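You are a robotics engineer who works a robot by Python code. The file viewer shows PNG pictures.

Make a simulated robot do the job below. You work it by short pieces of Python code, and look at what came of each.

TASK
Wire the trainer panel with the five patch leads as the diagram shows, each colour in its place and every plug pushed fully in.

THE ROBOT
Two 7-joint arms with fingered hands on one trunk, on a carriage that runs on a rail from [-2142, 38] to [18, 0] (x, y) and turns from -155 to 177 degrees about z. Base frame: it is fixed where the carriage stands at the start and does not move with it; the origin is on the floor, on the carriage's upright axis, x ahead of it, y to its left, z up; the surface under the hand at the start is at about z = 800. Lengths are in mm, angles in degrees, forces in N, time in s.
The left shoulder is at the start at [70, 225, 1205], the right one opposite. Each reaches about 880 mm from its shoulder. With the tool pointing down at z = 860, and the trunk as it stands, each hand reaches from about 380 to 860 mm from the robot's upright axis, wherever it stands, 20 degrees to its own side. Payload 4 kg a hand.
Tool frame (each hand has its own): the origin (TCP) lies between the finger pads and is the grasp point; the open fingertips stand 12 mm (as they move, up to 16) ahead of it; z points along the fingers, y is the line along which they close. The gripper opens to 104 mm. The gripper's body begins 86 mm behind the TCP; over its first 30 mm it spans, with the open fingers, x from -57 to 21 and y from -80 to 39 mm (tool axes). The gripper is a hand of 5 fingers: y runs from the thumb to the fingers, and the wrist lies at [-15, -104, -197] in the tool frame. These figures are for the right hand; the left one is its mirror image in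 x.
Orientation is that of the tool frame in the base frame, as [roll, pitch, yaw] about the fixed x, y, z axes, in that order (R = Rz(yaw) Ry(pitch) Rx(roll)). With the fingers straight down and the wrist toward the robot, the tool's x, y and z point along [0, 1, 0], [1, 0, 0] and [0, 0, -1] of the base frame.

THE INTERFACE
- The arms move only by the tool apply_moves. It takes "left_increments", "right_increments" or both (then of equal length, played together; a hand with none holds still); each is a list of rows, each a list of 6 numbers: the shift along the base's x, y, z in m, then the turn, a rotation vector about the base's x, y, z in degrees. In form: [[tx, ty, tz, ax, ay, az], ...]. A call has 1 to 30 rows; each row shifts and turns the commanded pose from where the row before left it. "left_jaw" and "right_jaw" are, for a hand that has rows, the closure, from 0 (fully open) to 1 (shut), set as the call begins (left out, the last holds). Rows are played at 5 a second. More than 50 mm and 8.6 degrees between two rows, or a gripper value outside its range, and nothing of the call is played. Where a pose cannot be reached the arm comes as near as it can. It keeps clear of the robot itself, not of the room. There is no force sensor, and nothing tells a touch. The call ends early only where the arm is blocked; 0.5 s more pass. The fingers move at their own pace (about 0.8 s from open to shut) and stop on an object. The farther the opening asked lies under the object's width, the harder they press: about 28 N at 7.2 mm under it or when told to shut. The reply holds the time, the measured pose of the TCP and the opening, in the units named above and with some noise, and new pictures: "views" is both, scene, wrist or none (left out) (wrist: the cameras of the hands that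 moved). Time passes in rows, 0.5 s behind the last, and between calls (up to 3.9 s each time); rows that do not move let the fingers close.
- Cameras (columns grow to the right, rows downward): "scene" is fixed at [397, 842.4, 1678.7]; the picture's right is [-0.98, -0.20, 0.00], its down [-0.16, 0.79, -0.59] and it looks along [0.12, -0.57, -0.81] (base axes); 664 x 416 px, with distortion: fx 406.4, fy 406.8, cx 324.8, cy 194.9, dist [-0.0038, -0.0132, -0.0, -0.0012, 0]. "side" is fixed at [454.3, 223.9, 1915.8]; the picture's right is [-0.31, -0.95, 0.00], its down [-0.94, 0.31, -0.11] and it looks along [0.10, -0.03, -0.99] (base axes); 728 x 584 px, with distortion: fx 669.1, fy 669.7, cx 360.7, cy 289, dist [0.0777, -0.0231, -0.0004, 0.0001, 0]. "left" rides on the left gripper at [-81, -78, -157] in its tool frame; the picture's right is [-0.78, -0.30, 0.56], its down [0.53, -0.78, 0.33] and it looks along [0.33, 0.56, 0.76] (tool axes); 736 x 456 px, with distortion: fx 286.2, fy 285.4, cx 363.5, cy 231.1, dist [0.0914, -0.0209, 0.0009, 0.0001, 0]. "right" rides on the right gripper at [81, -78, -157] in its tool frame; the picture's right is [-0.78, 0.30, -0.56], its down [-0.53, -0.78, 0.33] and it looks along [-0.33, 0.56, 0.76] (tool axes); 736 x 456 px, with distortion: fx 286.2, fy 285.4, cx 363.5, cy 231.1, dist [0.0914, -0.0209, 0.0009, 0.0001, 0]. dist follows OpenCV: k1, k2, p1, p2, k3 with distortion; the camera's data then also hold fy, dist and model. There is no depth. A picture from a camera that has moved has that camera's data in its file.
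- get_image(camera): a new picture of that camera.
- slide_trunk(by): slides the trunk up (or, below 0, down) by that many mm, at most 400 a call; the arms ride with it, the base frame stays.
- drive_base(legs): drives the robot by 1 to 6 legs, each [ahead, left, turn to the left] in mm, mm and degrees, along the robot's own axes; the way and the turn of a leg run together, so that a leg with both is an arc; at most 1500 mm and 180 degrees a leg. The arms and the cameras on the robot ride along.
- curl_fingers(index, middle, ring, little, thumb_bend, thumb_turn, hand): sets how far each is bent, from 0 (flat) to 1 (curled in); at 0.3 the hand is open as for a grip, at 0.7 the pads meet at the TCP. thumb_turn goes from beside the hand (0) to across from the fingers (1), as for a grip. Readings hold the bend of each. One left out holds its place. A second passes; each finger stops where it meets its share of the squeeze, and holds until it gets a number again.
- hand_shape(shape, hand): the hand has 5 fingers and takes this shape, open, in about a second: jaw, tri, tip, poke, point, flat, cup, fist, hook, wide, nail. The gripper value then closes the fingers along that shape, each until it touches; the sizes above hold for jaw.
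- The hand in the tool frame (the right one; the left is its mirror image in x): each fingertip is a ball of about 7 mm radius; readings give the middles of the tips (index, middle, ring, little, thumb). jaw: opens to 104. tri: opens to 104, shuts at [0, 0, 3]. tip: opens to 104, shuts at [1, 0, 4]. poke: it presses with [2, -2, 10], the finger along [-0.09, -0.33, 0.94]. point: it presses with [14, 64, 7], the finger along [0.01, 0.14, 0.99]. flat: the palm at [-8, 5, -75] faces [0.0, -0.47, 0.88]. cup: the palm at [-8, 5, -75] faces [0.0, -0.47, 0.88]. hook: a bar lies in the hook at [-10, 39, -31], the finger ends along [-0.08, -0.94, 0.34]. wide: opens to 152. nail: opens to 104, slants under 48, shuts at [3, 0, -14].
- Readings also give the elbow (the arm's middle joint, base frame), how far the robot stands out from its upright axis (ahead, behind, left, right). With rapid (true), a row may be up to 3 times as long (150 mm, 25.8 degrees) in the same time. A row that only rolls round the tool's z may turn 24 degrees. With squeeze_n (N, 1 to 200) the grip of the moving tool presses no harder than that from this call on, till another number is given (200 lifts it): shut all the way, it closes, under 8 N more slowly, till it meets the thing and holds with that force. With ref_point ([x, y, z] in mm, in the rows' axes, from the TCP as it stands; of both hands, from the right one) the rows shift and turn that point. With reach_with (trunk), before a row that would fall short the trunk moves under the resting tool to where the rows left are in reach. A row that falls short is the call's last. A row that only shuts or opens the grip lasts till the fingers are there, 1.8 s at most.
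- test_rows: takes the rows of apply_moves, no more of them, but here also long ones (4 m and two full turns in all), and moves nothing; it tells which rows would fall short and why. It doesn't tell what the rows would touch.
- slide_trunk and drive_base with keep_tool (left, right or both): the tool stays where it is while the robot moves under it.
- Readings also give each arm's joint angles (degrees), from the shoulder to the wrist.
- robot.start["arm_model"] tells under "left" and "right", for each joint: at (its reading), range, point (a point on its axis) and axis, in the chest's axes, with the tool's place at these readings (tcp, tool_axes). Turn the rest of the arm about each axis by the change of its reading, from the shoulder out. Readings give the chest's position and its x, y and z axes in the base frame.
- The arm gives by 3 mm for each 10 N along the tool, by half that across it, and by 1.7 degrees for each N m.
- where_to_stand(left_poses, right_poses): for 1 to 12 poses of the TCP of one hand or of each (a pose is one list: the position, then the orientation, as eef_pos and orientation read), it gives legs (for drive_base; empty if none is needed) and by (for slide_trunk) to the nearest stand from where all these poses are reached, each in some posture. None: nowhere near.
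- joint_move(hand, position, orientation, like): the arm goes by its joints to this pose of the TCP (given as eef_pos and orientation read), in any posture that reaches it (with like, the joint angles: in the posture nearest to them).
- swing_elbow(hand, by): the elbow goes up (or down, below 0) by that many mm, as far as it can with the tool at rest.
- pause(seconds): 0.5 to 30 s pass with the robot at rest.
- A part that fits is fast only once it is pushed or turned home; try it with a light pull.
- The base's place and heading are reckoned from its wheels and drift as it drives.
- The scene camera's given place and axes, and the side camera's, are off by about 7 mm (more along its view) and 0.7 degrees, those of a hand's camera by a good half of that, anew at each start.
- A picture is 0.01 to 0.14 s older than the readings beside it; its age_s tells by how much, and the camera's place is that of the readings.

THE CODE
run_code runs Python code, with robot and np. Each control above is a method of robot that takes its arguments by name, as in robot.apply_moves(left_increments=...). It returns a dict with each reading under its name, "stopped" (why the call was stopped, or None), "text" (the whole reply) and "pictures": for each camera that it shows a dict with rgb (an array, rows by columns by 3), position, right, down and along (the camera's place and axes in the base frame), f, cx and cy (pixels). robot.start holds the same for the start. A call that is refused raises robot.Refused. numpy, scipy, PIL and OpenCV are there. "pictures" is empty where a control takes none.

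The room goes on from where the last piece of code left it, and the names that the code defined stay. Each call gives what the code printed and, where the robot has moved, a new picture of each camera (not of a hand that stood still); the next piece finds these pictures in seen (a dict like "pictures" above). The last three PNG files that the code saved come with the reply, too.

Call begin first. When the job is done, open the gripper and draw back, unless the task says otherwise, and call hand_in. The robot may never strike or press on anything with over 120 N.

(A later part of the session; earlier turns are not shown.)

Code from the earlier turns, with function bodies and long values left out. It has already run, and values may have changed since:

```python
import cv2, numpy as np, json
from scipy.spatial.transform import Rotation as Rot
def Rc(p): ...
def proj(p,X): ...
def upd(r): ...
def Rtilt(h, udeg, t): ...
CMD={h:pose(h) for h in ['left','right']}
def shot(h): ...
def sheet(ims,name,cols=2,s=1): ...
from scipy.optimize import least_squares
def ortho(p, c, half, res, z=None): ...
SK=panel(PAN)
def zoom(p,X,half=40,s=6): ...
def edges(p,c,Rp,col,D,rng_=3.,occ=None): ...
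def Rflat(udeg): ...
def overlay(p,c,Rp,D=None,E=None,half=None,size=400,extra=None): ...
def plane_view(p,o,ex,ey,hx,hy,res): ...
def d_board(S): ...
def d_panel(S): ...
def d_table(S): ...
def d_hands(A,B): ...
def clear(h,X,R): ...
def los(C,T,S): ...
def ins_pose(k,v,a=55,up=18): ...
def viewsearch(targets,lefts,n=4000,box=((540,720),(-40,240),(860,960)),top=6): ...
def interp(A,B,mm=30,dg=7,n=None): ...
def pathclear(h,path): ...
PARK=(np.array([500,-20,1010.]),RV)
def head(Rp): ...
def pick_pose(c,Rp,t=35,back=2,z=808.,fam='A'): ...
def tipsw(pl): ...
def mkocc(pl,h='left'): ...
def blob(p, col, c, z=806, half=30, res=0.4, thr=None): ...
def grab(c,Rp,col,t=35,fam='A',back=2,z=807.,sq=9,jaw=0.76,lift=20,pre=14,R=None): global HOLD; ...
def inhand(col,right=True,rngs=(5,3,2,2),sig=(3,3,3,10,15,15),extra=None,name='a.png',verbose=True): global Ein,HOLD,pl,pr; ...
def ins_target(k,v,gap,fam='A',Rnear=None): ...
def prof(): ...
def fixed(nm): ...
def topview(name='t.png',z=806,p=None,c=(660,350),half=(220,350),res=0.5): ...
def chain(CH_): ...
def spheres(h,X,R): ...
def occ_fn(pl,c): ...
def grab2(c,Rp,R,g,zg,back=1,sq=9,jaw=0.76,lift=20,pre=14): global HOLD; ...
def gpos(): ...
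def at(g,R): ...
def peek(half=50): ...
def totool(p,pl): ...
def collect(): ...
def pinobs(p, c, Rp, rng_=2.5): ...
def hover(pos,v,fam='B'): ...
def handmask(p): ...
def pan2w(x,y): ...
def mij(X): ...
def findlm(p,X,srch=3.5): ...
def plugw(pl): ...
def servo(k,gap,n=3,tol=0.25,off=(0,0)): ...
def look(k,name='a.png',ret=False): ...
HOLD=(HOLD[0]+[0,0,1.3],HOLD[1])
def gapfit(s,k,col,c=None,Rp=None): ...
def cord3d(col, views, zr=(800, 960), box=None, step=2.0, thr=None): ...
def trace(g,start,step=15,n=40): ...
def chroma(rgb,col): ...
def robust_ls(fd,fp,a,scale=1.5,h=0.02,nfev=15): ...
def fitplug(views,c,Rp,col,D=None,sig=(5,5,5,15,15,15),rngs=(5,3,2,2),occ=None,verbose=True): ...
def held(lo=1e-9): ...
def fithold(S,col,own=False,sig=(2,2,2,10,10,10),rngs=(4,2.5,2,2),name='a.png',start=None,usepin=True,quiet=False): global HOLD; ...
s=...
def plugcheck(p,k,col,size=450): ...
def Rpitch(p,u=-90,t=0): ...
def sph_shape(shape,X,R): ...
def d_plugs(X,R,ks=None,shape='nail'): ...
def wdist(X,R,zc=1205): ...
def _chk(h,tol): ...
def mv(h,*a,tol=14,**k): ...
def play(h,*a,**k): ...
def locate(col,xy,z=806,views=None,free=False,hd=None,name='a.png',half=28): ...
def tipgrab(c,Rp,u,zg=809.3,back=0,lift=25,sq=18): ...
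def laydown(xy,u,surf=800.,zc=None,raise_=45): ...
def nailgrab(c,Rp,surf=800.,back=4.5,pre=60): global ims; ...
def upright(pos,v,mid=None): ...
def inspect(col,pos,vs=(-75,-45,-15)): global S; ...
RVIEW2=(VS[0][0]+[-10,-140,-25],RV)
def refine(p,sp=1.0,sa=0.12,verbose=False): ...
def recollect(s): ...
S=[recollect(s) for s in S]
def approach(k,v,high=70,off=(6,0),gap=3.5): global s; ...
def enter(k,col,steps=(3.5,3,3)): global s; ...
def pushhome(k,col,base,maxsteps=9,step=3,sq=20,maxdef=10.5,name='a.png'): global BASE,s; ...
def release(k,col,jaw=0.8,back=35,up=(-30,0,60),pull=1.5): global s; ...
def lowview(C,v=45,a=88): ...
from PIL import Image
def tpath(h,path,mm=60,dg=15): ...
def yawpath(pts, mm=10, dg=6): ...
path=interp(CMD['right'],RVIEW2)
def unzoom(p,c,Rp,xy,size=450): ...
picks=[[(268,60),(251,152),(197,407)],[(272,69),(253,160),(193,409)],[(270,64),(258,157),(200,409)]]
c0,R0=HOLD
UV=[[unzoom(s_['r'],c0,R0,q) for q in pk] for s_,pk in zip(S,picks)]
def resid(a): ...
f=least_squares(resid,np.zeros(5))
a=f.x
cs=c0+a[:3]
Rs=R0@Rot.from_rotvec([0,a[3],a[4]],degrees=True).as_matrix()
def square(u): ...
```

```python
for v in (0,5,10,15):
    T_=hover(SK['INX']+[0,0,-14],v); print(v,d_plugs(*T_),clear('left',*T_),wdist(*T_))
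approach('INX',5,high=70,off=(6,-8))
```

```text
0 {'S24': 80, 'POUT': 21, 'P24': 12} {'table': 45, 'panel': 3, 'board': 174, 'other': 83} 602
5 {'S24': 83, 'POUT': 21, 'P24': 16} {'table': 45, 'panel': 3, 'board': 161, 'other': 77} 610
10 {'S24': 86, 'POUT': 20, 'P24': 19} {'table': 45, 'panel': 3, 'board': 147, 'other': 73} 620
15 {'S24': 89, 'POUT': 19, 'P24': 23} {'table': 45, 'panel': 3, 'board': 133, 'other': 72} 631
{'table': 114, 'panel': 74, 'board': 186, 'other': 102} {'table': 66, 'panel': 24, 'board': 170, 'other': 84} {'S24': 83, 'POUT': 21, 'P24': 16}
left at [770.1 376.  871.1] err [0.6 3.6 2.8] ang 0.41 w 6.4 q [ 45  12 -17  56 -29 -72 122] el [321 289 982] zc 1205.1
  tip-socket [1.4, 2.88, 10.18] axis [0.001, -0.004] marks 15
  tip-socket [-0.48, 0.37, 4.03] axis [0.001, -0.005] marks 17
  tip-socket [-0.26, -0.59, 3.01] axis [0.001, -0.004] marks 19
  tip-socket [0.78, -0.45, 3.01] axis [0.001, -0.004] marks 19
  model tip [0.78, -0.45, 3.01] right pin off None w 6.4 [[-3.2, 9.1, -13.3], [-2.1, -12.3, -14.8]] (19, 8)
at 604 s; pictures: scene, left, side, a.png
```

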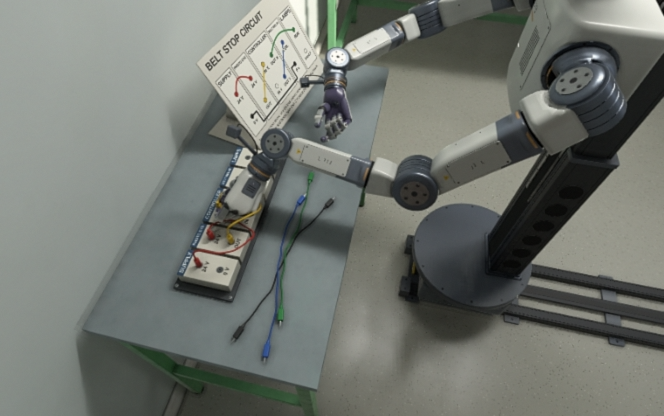

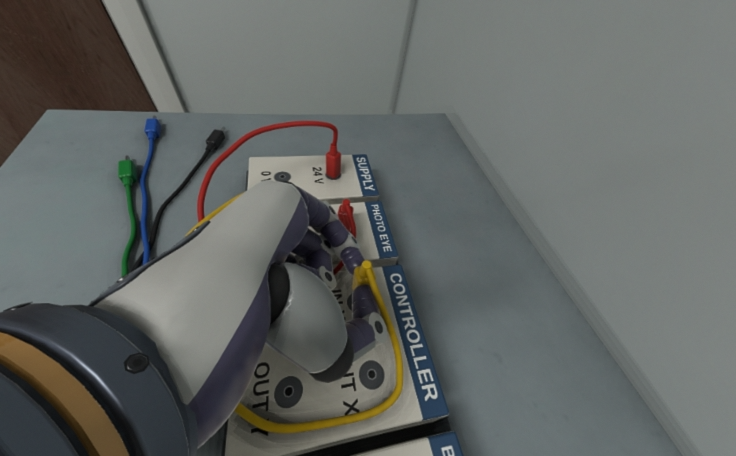

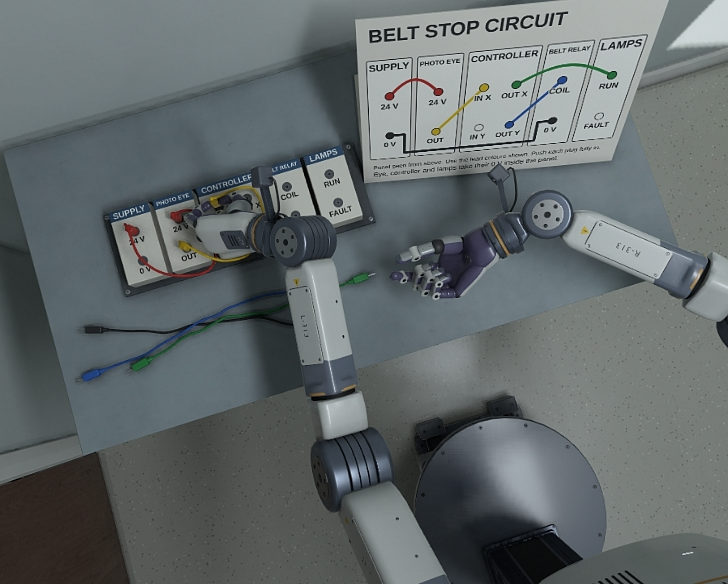

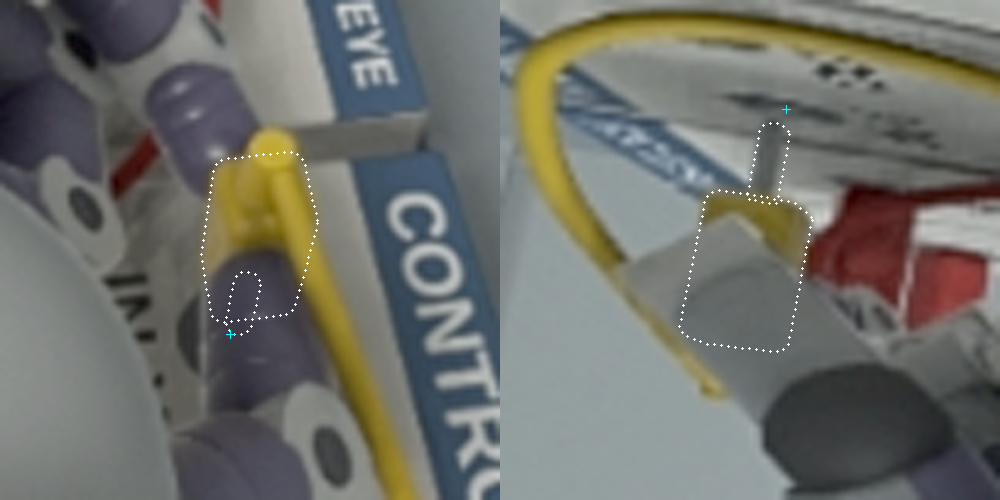

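```python
def conecmp(pa,pb,col,name='a.png'):
    c0,R0=HOLD; l=totool(pa,pa); uv=proj(l,c0-R0[:,0]*21)[0]; x0,y0=int(uv[0])-14,int(uv[1])-12
    o=[]
    for p in (pa,pb):
        im=cv2.resize(p['rgb'][y0:y0+36,x0:x0+28],None,fx=14,fy=14,interpolation=cv2.INTER_CUBIC); im=np.clip(255*(im/255.)**.7,0,255).astype(np.uint8).copy()
        for i in range(0,36,4): cv2.line(im,(0,i*14),(8,i*14),(255,255,255))
        q=(uv-[x0,y0]+.5)*14; cv2.drawMarker(im,(int(q[0]),int(q[1])),(0,0,255),cv2.MARKER_CROSS,30,1); o.append(im)
    sheet(o,name,2)
    print('mm per px',np.linalg.norm(c0-l['position'])/l['f'])
conecmp(S[-1]['pl'],s['pl'],'y')
```

```text
mm per px 0.6660395723780425
at 604 s; pictures: a.png
```

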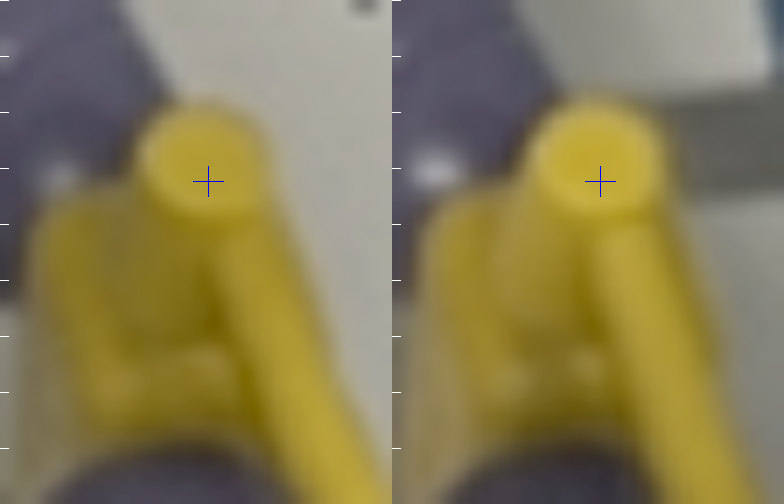

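```python
mv('left',d=[-0.45,0.25,0],hold=3,quiet=True); s=look('INX'); base=s['pl']['X'][2]-CMD['left'][0][2]; print('base',base)
g=enter('INX','y')
```

```text
model tip [0.62, 0.44, 2.9] right pin off None w 6.4 [[-3.2, 9.1, -13.3], [-2.1, -12.3, -14.8]] (18, 8)
base 2.6094406833939274
  model tip [-0.34, 0.44, -0.25] right pin off None w 6.4 [[-3.2, 9.1, -13.3], [-2.1, -12.3, -14.8]] (18, 8)
    gap 13.9 foot xy [0.1 0.6] axis [0.02, 0.01] slip [ 0.3 -0.   0.2] X-cmd [1.  3.2 3. ] n 23
  model tip [0.42, 0.25, -2.4] right pin off (np.float64(-0.95), [0.97, -0.25, 0.0]) w 6.5 [[-3.2, 9.1, -13.3], [-2.1, -12.3, -14.8]] (18, 8)
    gap 11.9 foot xy [0.6 0.4] axis [0.0, 0.0] slip [ 0.1 -0.   0.3] X-cmd [1.6 3.3 3.8] n 23
  model tip [-0.43, -0.16, -4.0] right pin off (np.float64(-0.9), [0.97, -0.25, 0.0]) w 6.1 [[-3.8, 9.4, -12.7], [-2.1, -12.3, -14.8]] (20, 8)
    gap 10.6 foot xy [ 0.4 -0.1] axis [0.02, 0.0] slip [ 0.7 -0.   0.6] X-cmd [1.  3.  5.2] n 22
at 609 s; pictures: scene, left, side, a.png
```

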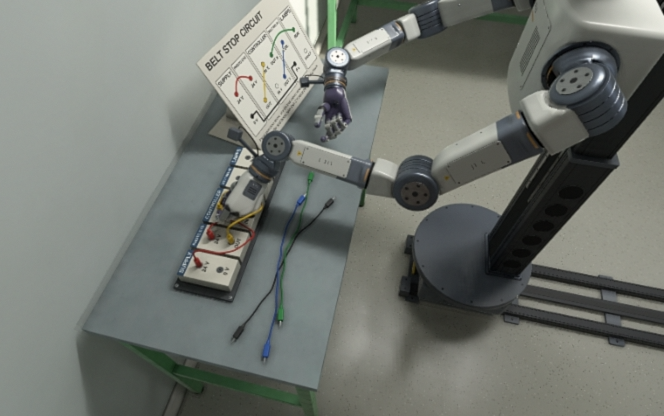

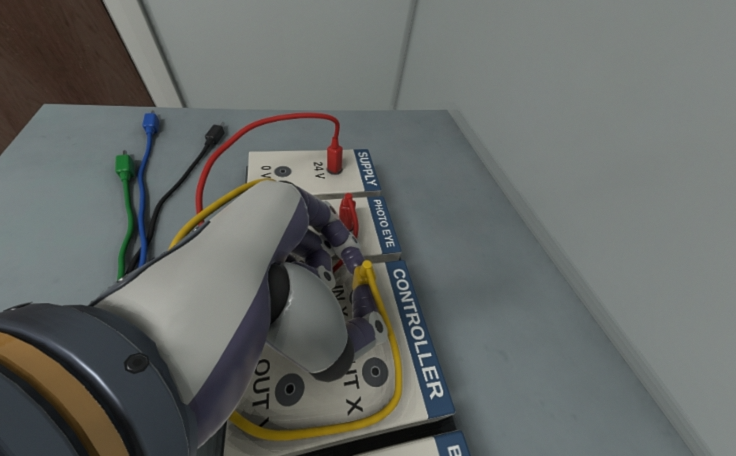

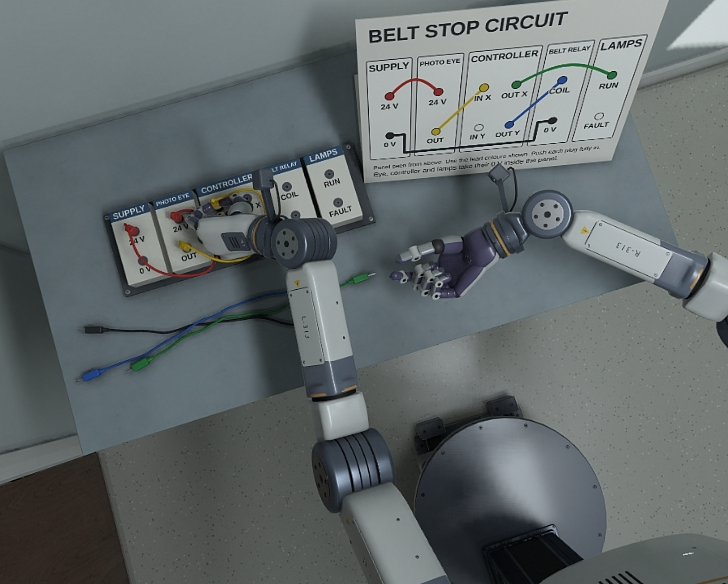

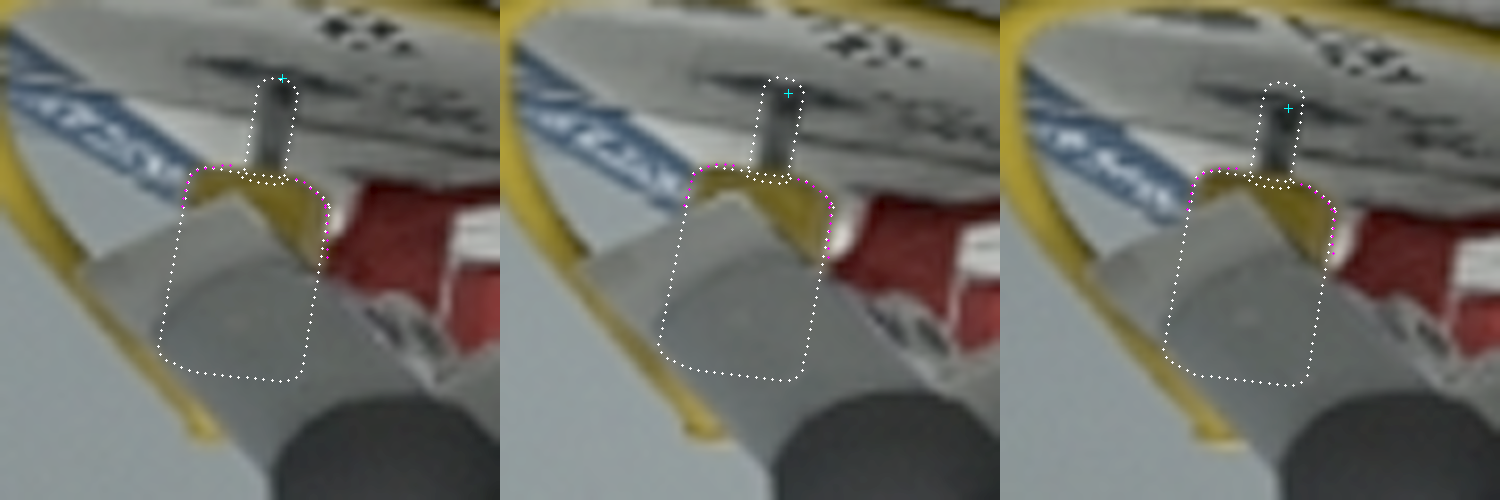

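```python
g=pushhome('INX','y',base=2.6)
```

```text
gap 7.1 foot xy [ 0.5 -0.5] axis [0.02, 0.0] slip [ 0.5 -0.   0.1] X-cmd [1.2 2.5 5.1] n 22
    gap 5.8 foot xy [ 0.4 -0.6] axis [0.02, 0.0] slip [ 0.4 -0.   0.2] X-cmd [1.2 2.5 6.9] n 22
    gap 5.0 foot xy [ 0.3 -0.4] axis [0.0, 0.01] slip [ 0.2 -0.   0.3] X-cmd [1.5 2.5 8.9] n 22
    gap 4.4 foot xy [-0.3 -0.5] axis [0.01, 0.01] slip [ 0.2 -0.   0.4] X-cmd [ 0.9  2.5 11.3] n 21
    gap 0.7 foot xy [-0.2 -0.5] axis [0.02, -0.0] slip [ 0.2 -0.   2.2] X-cmd [0.8 2.6 8.6] n 10
    gap 0.7 foot xy [-0.3 -0.5] axis [0.01, -0.0] slip [ 0.1 -0.   2.4] X-cmd [ 0.8  2.6 10.6] n 12
tips [[-3.8, 9.4, -12.7], [8.9, -1.8, -58.8], [24.9, -3.8, -64.6], [37.1, -6.6, -69.2], [-3.3, -12.3, -15.1]] 21.8
at 617 s; pictures: scene, left, side, a.png
```

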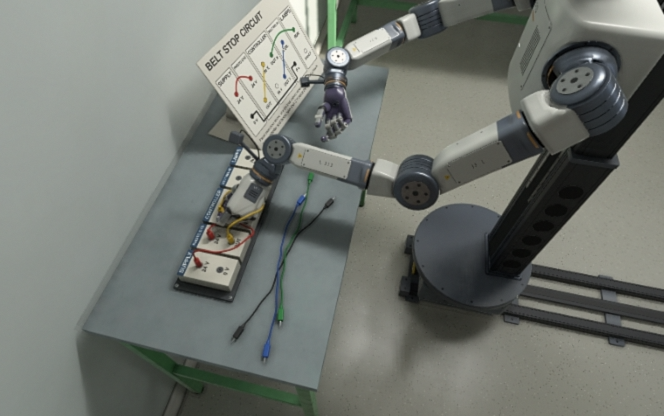

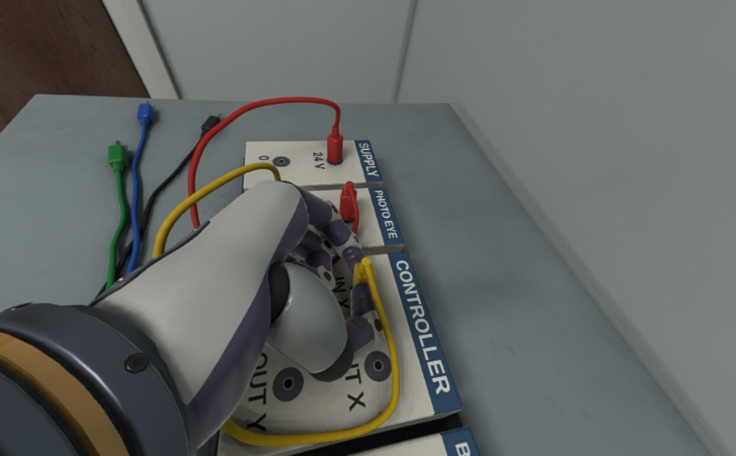

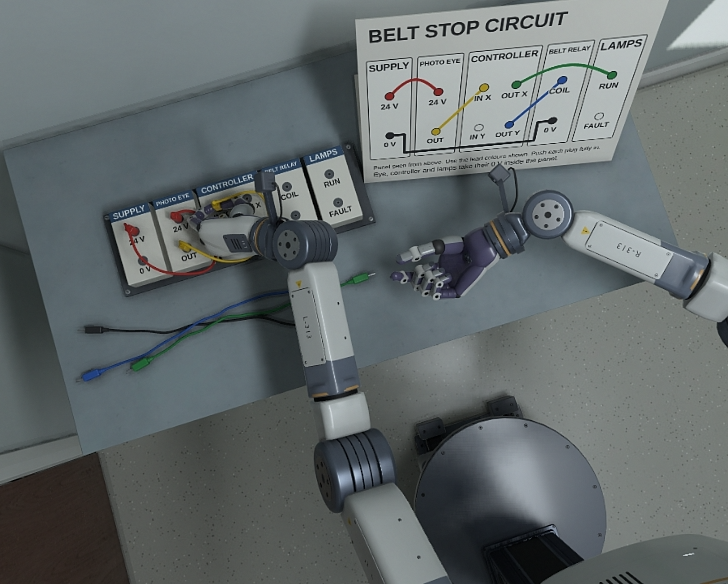

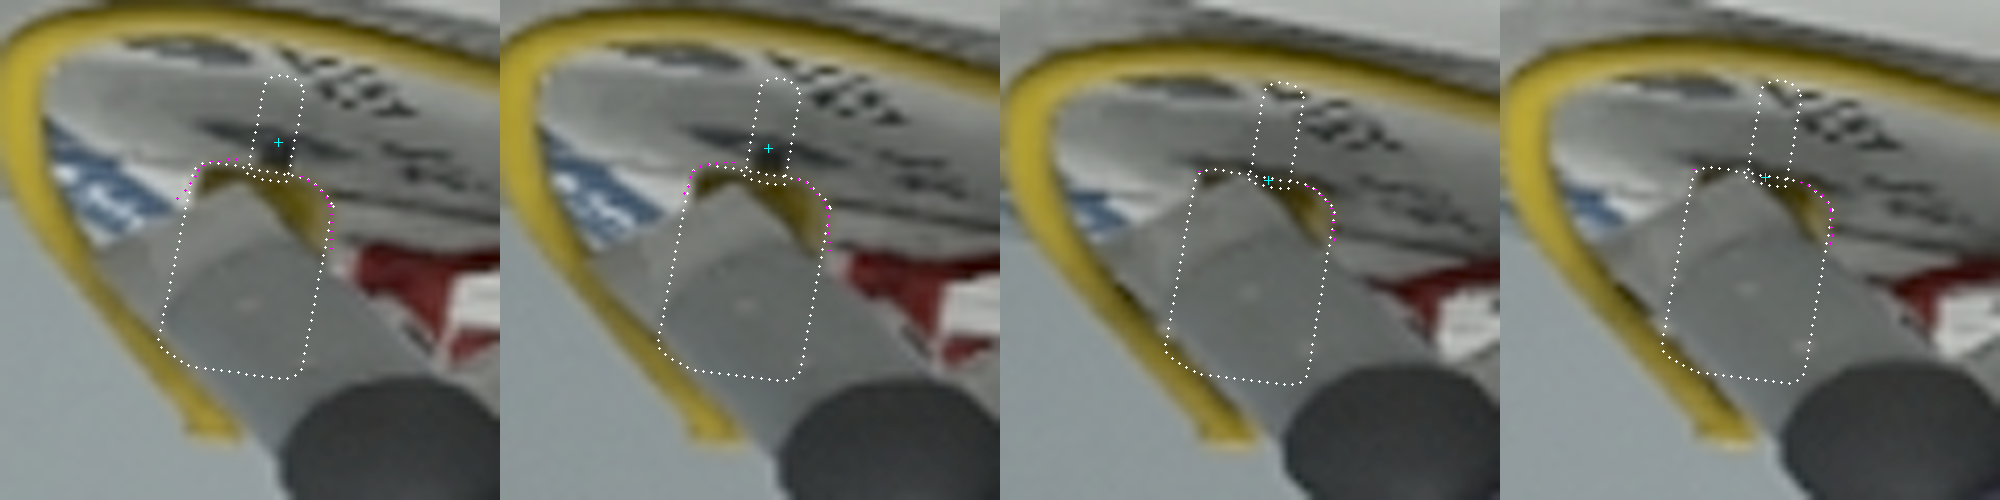

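```python
im=release('INX','y',up=(-30,0,70))
path=interp(CMD['right'],PARK); play('right',path,hold=0,quiet=True)
T_=lowview([610,330,885],v=30,a=85)
path=interp(CMD['left'],(np.array([600,400,980.]),Rtilt('left',-60,10)),mm=20); print(pathclear('left',path)); play('left',path,hold=2)
topview()
```

```text
gap 0.6 foot xy [-0.2 -0.3] axis [-0.01, 0.0] slip [-0.   0.   0.7] X-cmd [1.4 2.7 2.6] n 19
{'table': 143, 'panel': 103, 'board': 234, 'other': 227}
left at [601.3 402.5 984.6] err [1.3 2.5 4.6] ang 0.15 w 21.2 q [ 33  44  -9 101  32 -90  44] zc 1206.5
at 631 s; pictures: scene, right, left, side, t.png
```

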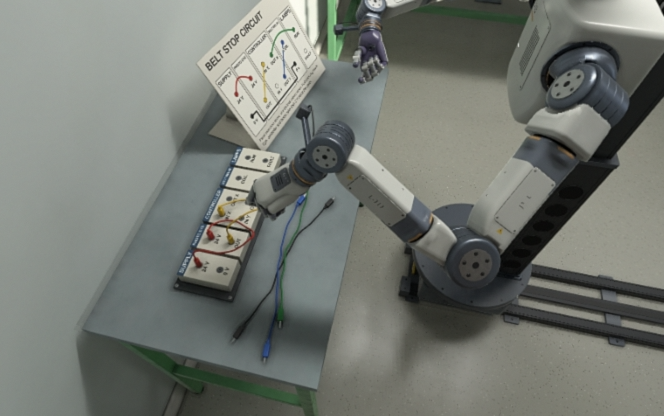

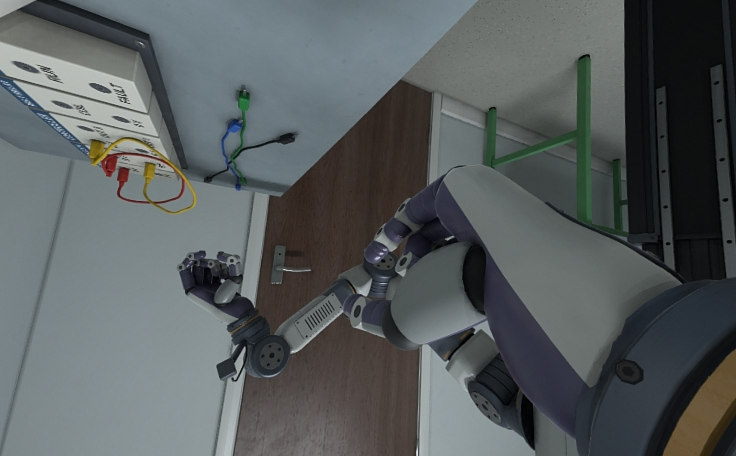

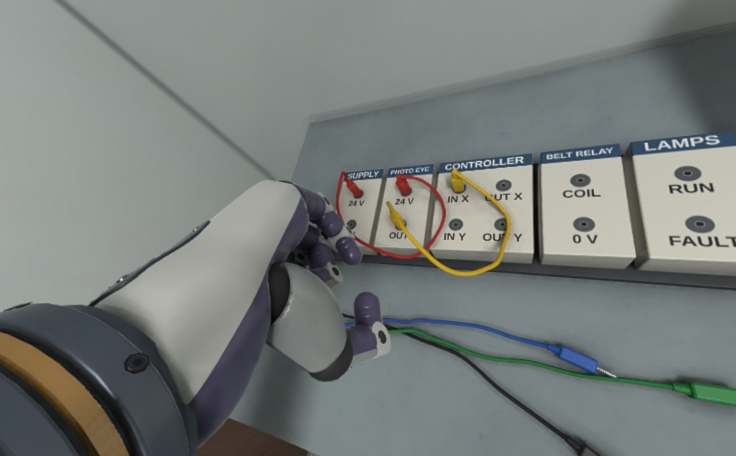

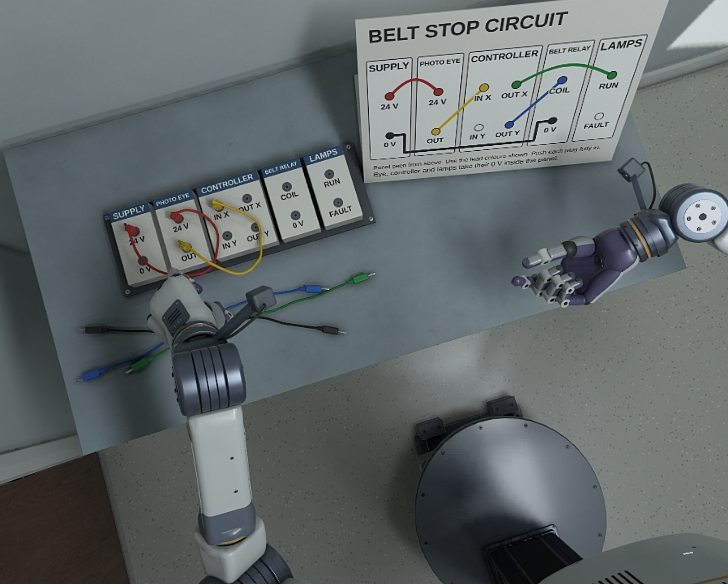

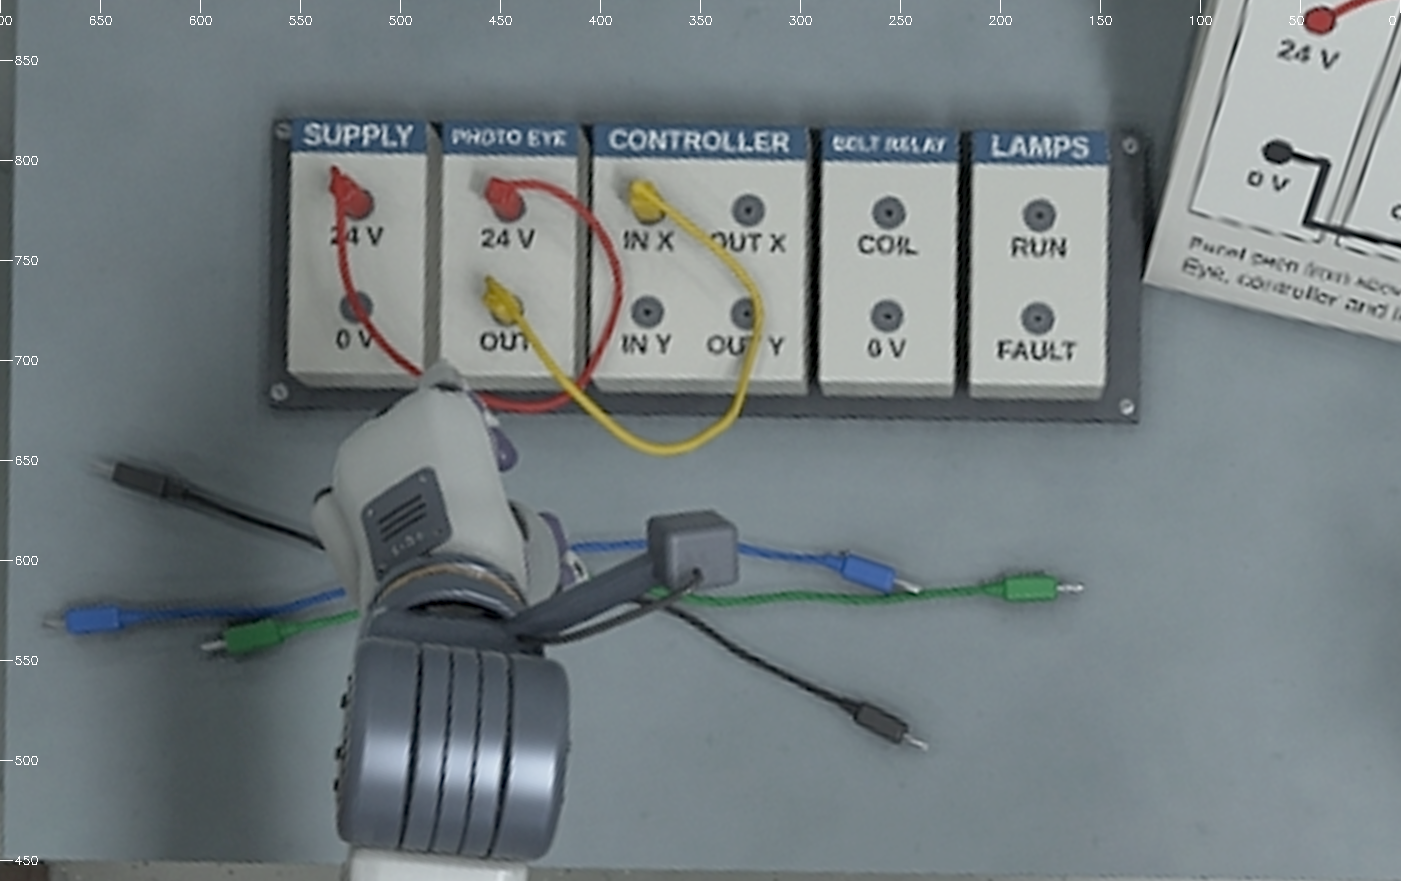

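```python
HY=HOLD
for v in (-70,-60,-50,-40,-30,0,10,15,20,25,30):
    T_=hover(SK['OUTX']+[0,0,-14],v); print(v,d_plugs(*T_),clear('left',*T_),wdist(*T_))
path=interp(CMD['left'],(np.array([545,660,915.]),Rtilt('left',-85,0)),mm=25); print(pathclear('left',path)); play('left',path,hold=0)
upd(robot.hand_shape(shape='tip',hand='left')); mv('left',jaw=0.8,hold=3,quiet=True)
p1=refine(shot('left'),verbose=True)
c,Rp=locate('g',(562,574),views=[p1])
im,X=ortho(p1,[570,560,804],(80,130),0.25); Image.fromarray(np.clip(255*(im/255.)**0.7,0,255).astype(np.uint8)).save('b.png')
```

```text
-70 {'S24': 83, 'INX': -14, 'POUT': 19, 'P24': 13} {'table': 45, 'panel': 3, 'board': 186, 'other': 364} 621
-60 {'S24': 89, 'INX': -12, 'POUT': 20, 'P24': 24} {'table': 45, 'panel': 3, 'board': 180, 'other': 349} 600
-50 {'S24': 100, 'INX': -16, 'POUT': 20, 'P24': 36} {'table': 45, 'panel': 3, 'board': 174, 'other': 321} 585
-40 {'S24': 112, 'INX': -12, 'POUT': 28, 'P24': 46} {'table': 45, 'panel': 3, 'board': 169, 'other': 290} 575
-30 {'S24': 122, 'INX': -7, 'POUT': 41, 'P24': 52} {'table': 45, 'panel': 3, 'board': 164, 'other': 262} 572
0 {'S24': 128, 'INX': -2, 'POUT': 61, 'P24': 56} {'table': 45, 'panel': 3, 'board': 146, 'other': 199} 600
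10 {'S24': 133, 'INX': 3, 'POUT': 62, 'P24': 62} {'table': 45, 'panel': 3, 'board': 123, 'other': 191} 620
15 {'S24': 136, 'INX': 6, 'POUT': 63, 'P24': 65} {'table': 45, 'panel': 3, 'board': 110, 'other': 191} 631
20 {'S24': 139, 'INX': 9, 'POUT': 65, 'P24': 69} {'table': 45, 'panel': 3, 'board': 97, 'other': 193} 644
25 {'S24': 142, 'INX': 11, 'POUT': 67, 'P24': 73} {'table': 45, 'panel': 3, 'board': 84, 'other': 197} 657
30 {'S24': 146, 'INX': 14, 'POUT': 70, 'P24': 76} {'table': 45, 'panel': 3, 'board': 71, 'other': 202} 670
{'table': 122, 'panel': 131, 'board': 362, 'other': 355}
left at [546.3 662.1 918.4] err [1.3 2.1 3.4] ang 0.57 w 21.2 q [ 26  59   3  62  64 -68 -22] zc 1206.5
refine left 1 socks 8 all; X [546.6 661.2 919. ] X-cmd [1.6 1.2 4. ] d [0.11, 0.17, -0.64, 0.04, -0.01, -0.02] rms px 0.06
g c [562.2 572.4 806. ] head 103.6 pitch -0.2 roll -7.8 n [72] bias -0.00
at 638 s; pictures: scene, left, side, a.png, b.png
```

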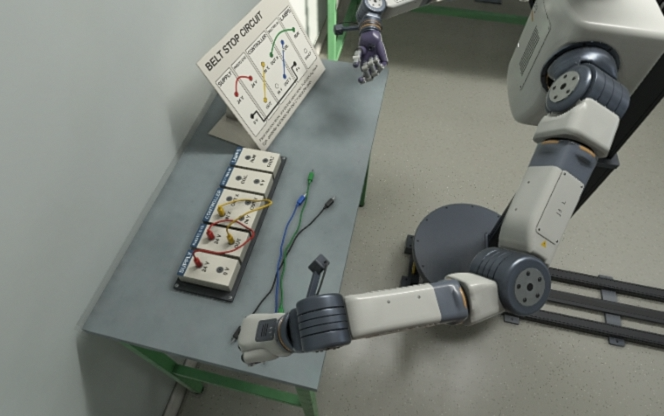

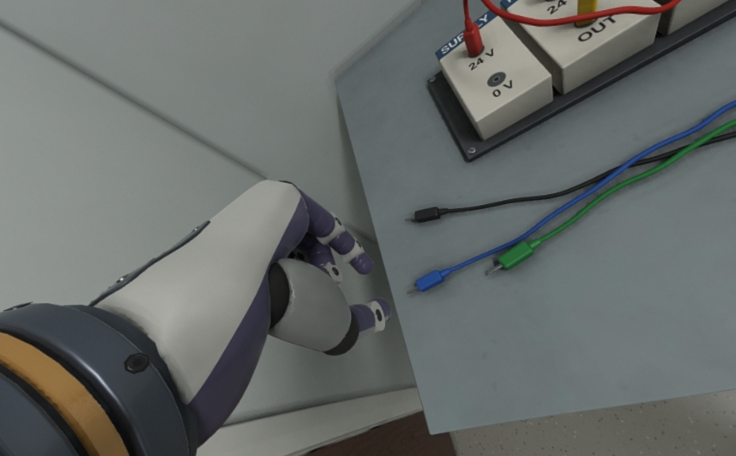

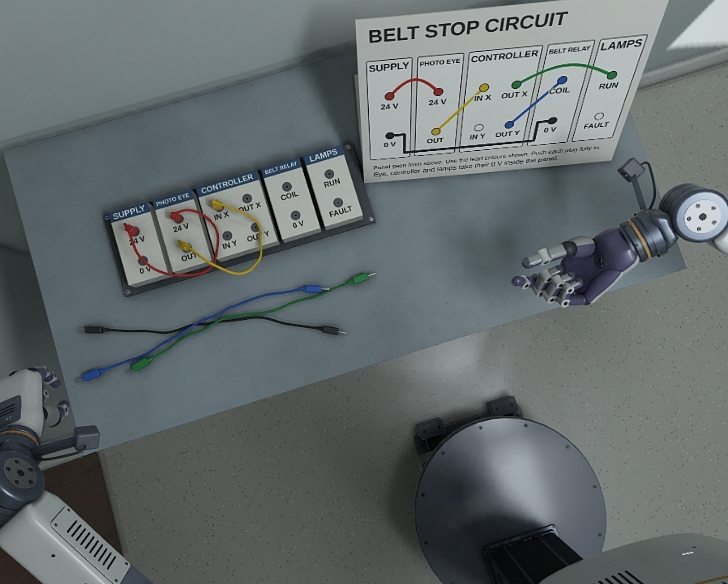

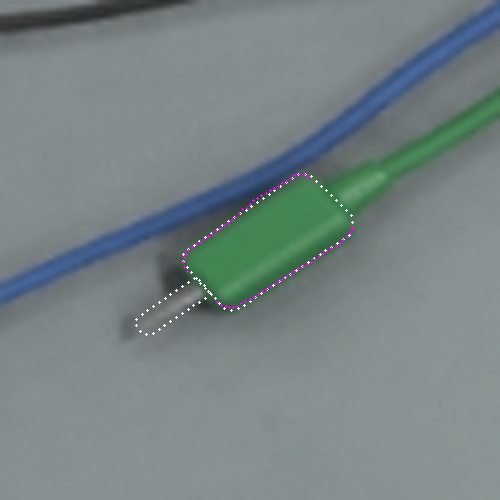

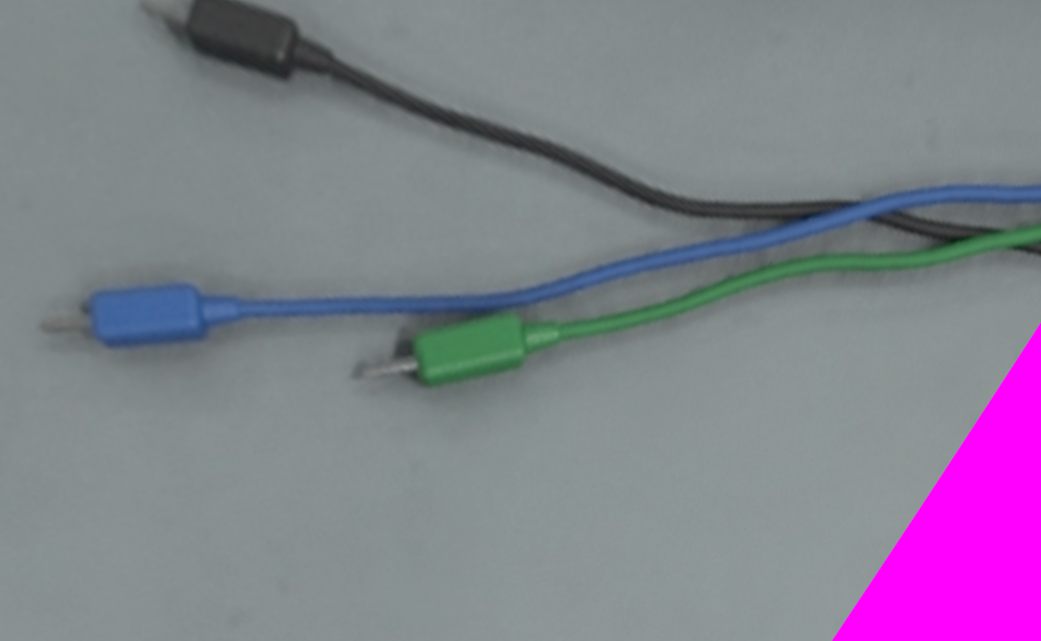

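```python
tipgrab(c,Rp,head(Rp)-180,zg=809.6,back=0,lift=12)
ims=[]; peek(80); sheet(ims,'a.png',1,4)
```

```text
{'table': 65, 'panel': 96, 'board': 452, 'other': 460} {'table': 2, 'panel': 78, 'board': 427, 'other': 459}
pose error [0.9 2.8 2.7] socks 6
down   18.4 [0.1, 17.5, 4.9] [0.2, -17.9, 3.2]
  z short by 0.5
closed 2.8 [-0.5, 10.2, 4.6] [1.0, -9.8, 3.3]
lifted 2.8 [-0.8, 10.5, 3.9] [1.0, -9.8, 3.3]
held 20.4
2.8 [[-0.8, 10.5, 3.9], [1.0, -9.8, 3.3]]
at 646 s; pictures: scene, left, side, a.png
```

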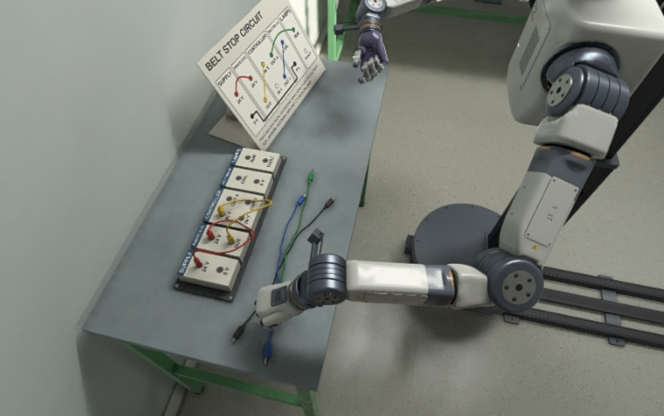

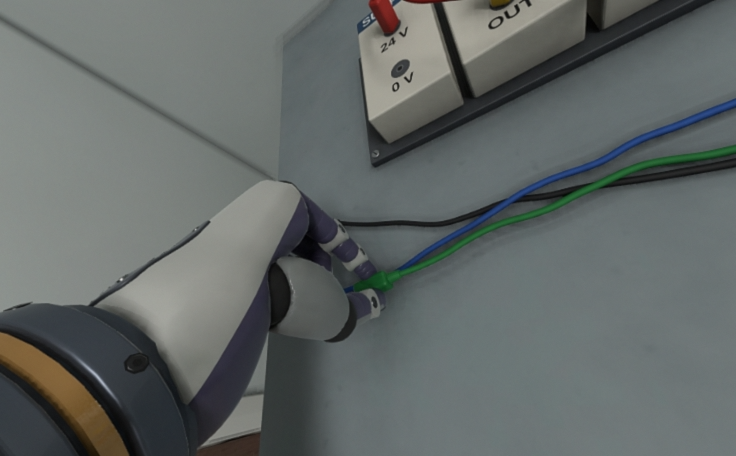

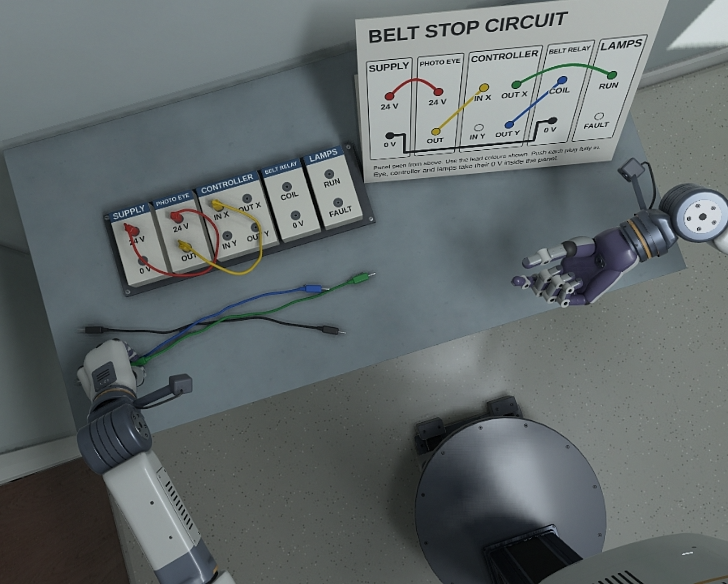

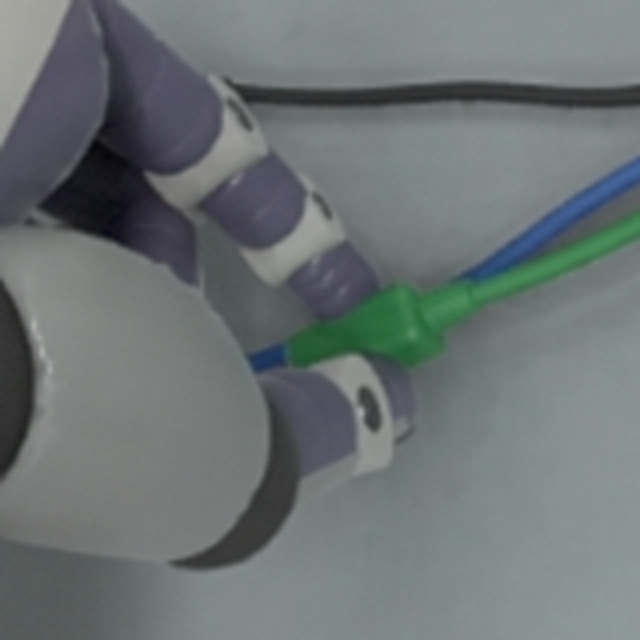

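```python
laydown((512,548),-68,raise_=45)
path=interp(CMD['left'],(np.array([505,630,905.]),Rtilt('left',-85,0)),mm=20); play('left',path,hold=3,quiet=True)
p1=refine(shot('left'),verbose=True)
c,Rp=locate('g',(512,548),views=[p1])
im,X=ortho(p1,[550,540,804],(80,130),0.25); Image.fromarray(np.clip(255*(im/255.)**0.7,0,255).astype(np.uint8)).save('b.png')
```

```text
held 20.4
refine left 1 socks 9 all; X [506.1 632.8 908.9] X-cmd [1.1 2.8 3.9] d [-0.03, 0.46, 0.03, 0.06, -0.04, 0.04] rms px 0.06
g c [513.7 549.4 806. ] head 119.1 pitch -0.1 roll -9.4 n [72] bias -0.06
at 654 s; pictures: scene, left, side, a.png, b.png
```

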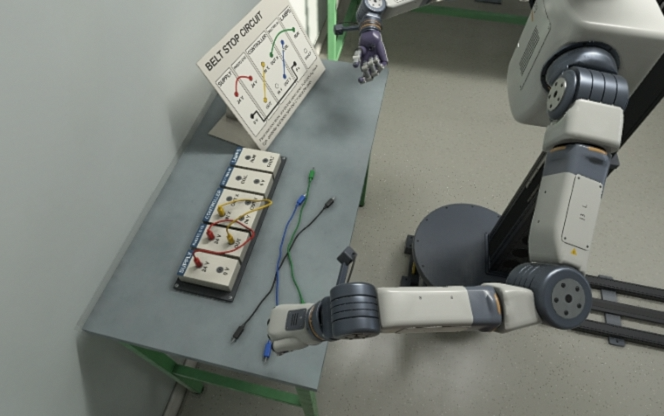

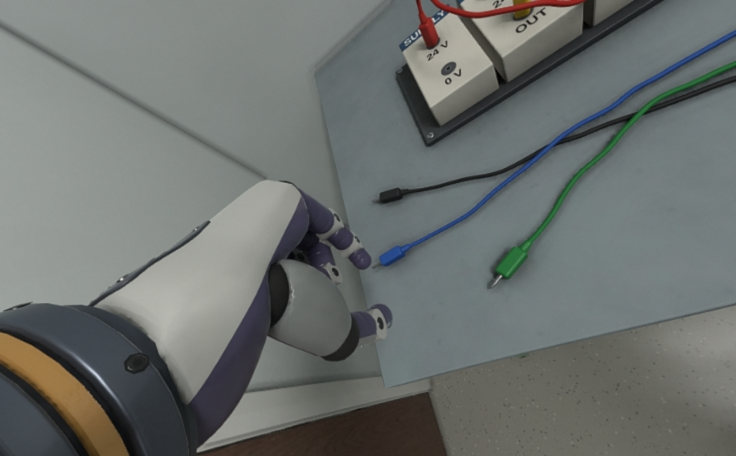

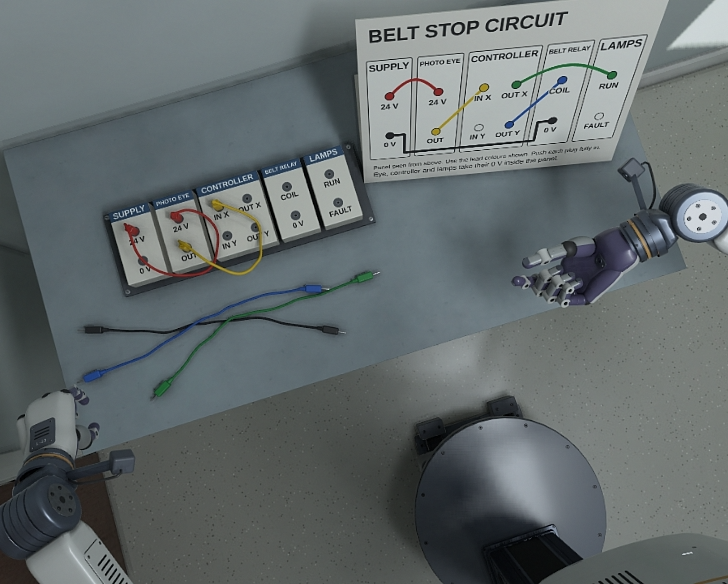

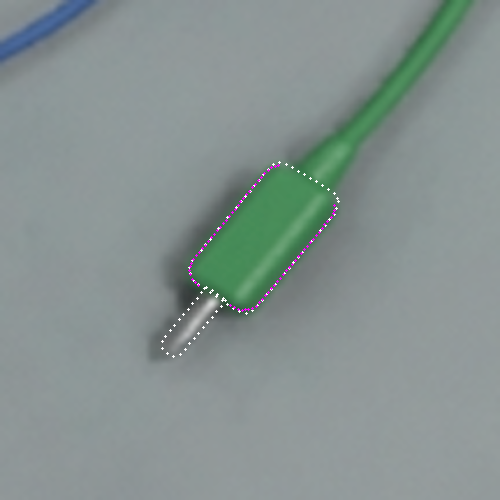

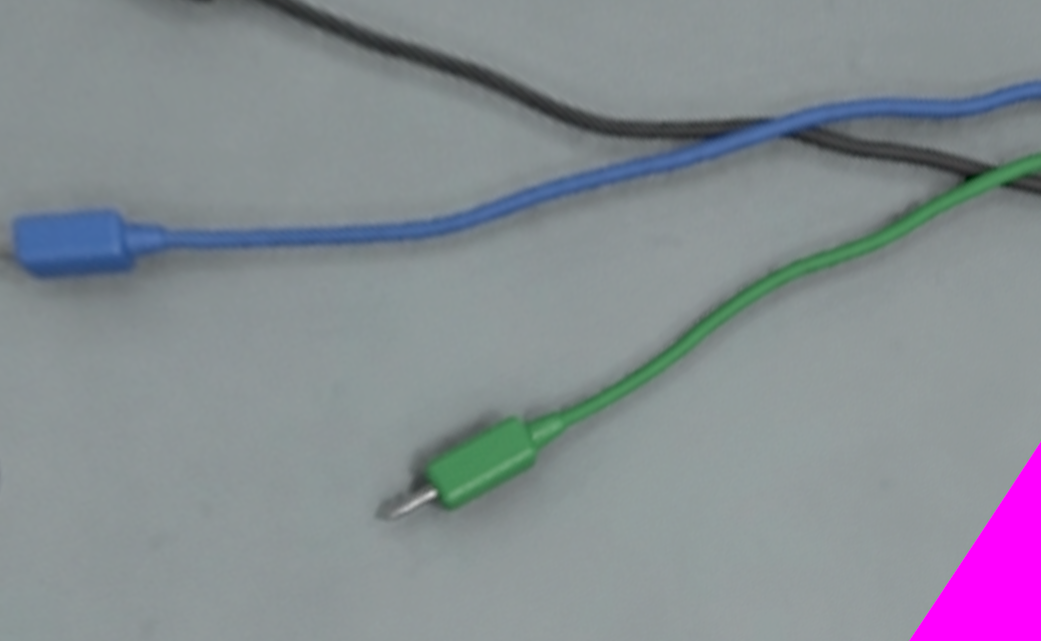

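```python
nailgrab(c,Rp,surf=800.); sheet(ims,'a.png',1,5)
```

```text
{'table': 58, 'panel': 109, 'board': 308, 'other': 334} {'table': 1, 'panel': 100, 'board': 297, 'other': 339}
left at [509.1 563.8 862.7] err [0.8 3.  4.3] ang 0.3 w 25.1 q [ 24  49 -28  91  -7 -94  27] zc 1206.7
pose error [0.2 0.6 3.2] socks 0
down   25.2 [-3.2, 19.5, -14.4] [-2.8, -19.2, -14.7]
  z short by -0.0
closed 5.9 [-3.2, 8.0, -12.7] [-3.4, -14.5, -14.5]
lifted 7.8 [-4.6, 7.7, -13.3] [-3.1, -15.9, -14.8]
held 23.7
7.8 [[-4.6, 7.7, -13.3], [-3.1, -15.9, -14.8]]
at 665 s; pictures: scene, left, side, a.png
```

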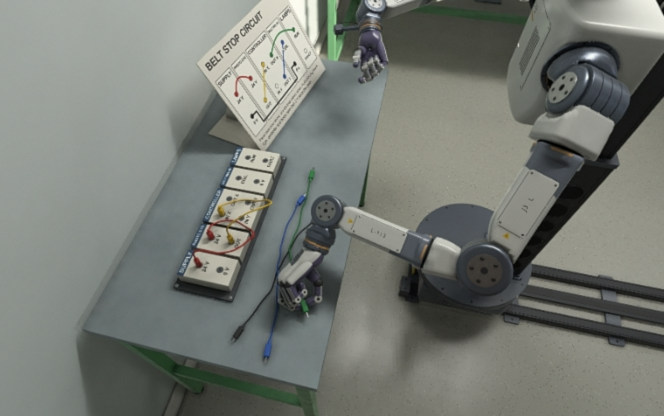

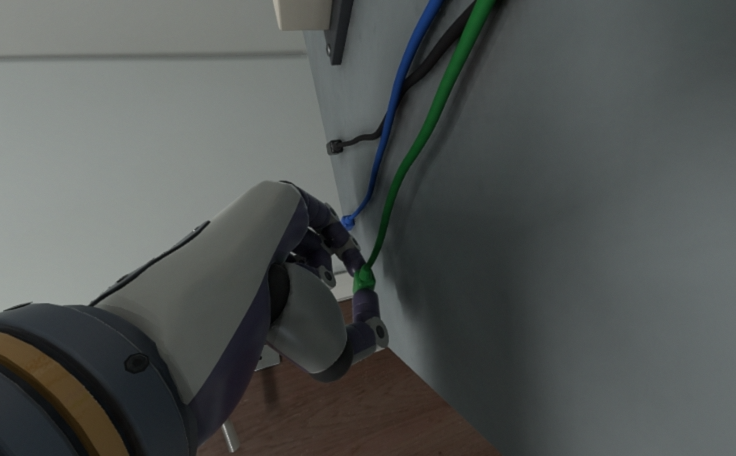

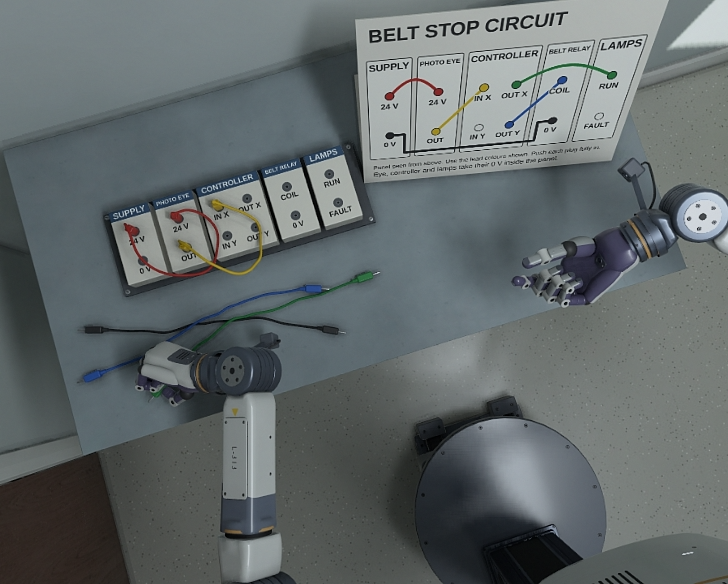

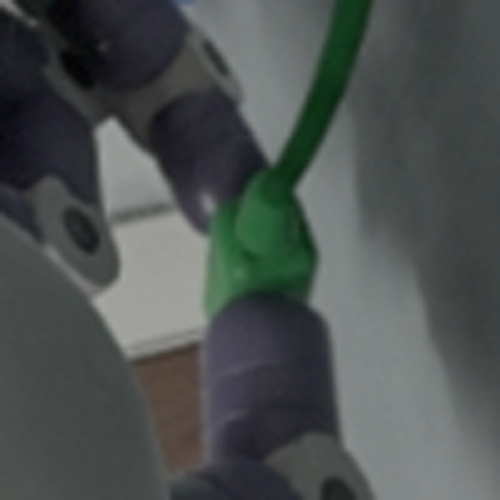

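```python
mv('left',d=[0,0,12],mm=8,quiet=True)
upright([690,285,892],-45,mid=[560,430,915])
RV3=(RVIEW2[0]+[0,-25,0],RVIEW2[1])
path=interp(CMD['right'],RV3); print(pathclear('right',path)); play('right',path,hold=3)
inspect('g',[690,285,892])
```

```text
{'table': 41, 'panel': 67, 'board': 181, 'other': 259}
7.6 [[-4.1, 7.2, -13.0], [-1.6, -16.0, -14.9]]
left at [695.3 284.4 915.5] err [1.4 2.1 4.6] ang 0.43 w 7.6 q [ 26  16  -3  93  11 -66  63] zc 1206.4
7.6 [[-4.1, 7.2, -13.0], [-1.6, -16.0, -14.9]]
{'table': 69, 'panel': 126, 'board': 54, 'other': 164}
right at [569.7 104.2 932. ] err [ 1.  -1.7  3.5] ang 0.3 w 25.3 q [ 52  20 -66  70 -56  55 -55] zc 1206.4
hold [-0.6 -2.8 -7.5] [0.706, -0.015, 0.708] tip [18.5 -3.2 11.6] sd [0.18, 0.31, 0.28] n [30, 47, 43] marks [(21, 9), (24, 9), (32, 10)] pin [(-0.15, 3.9), (-0.1, 3.8), (-0.1, 4.0)] tips in plug [[-6.3, -10.5, 1.6], [-5.9, 12.0, 3.0]]
at 682 s; pictures: scene, right, left, side, a.png
```

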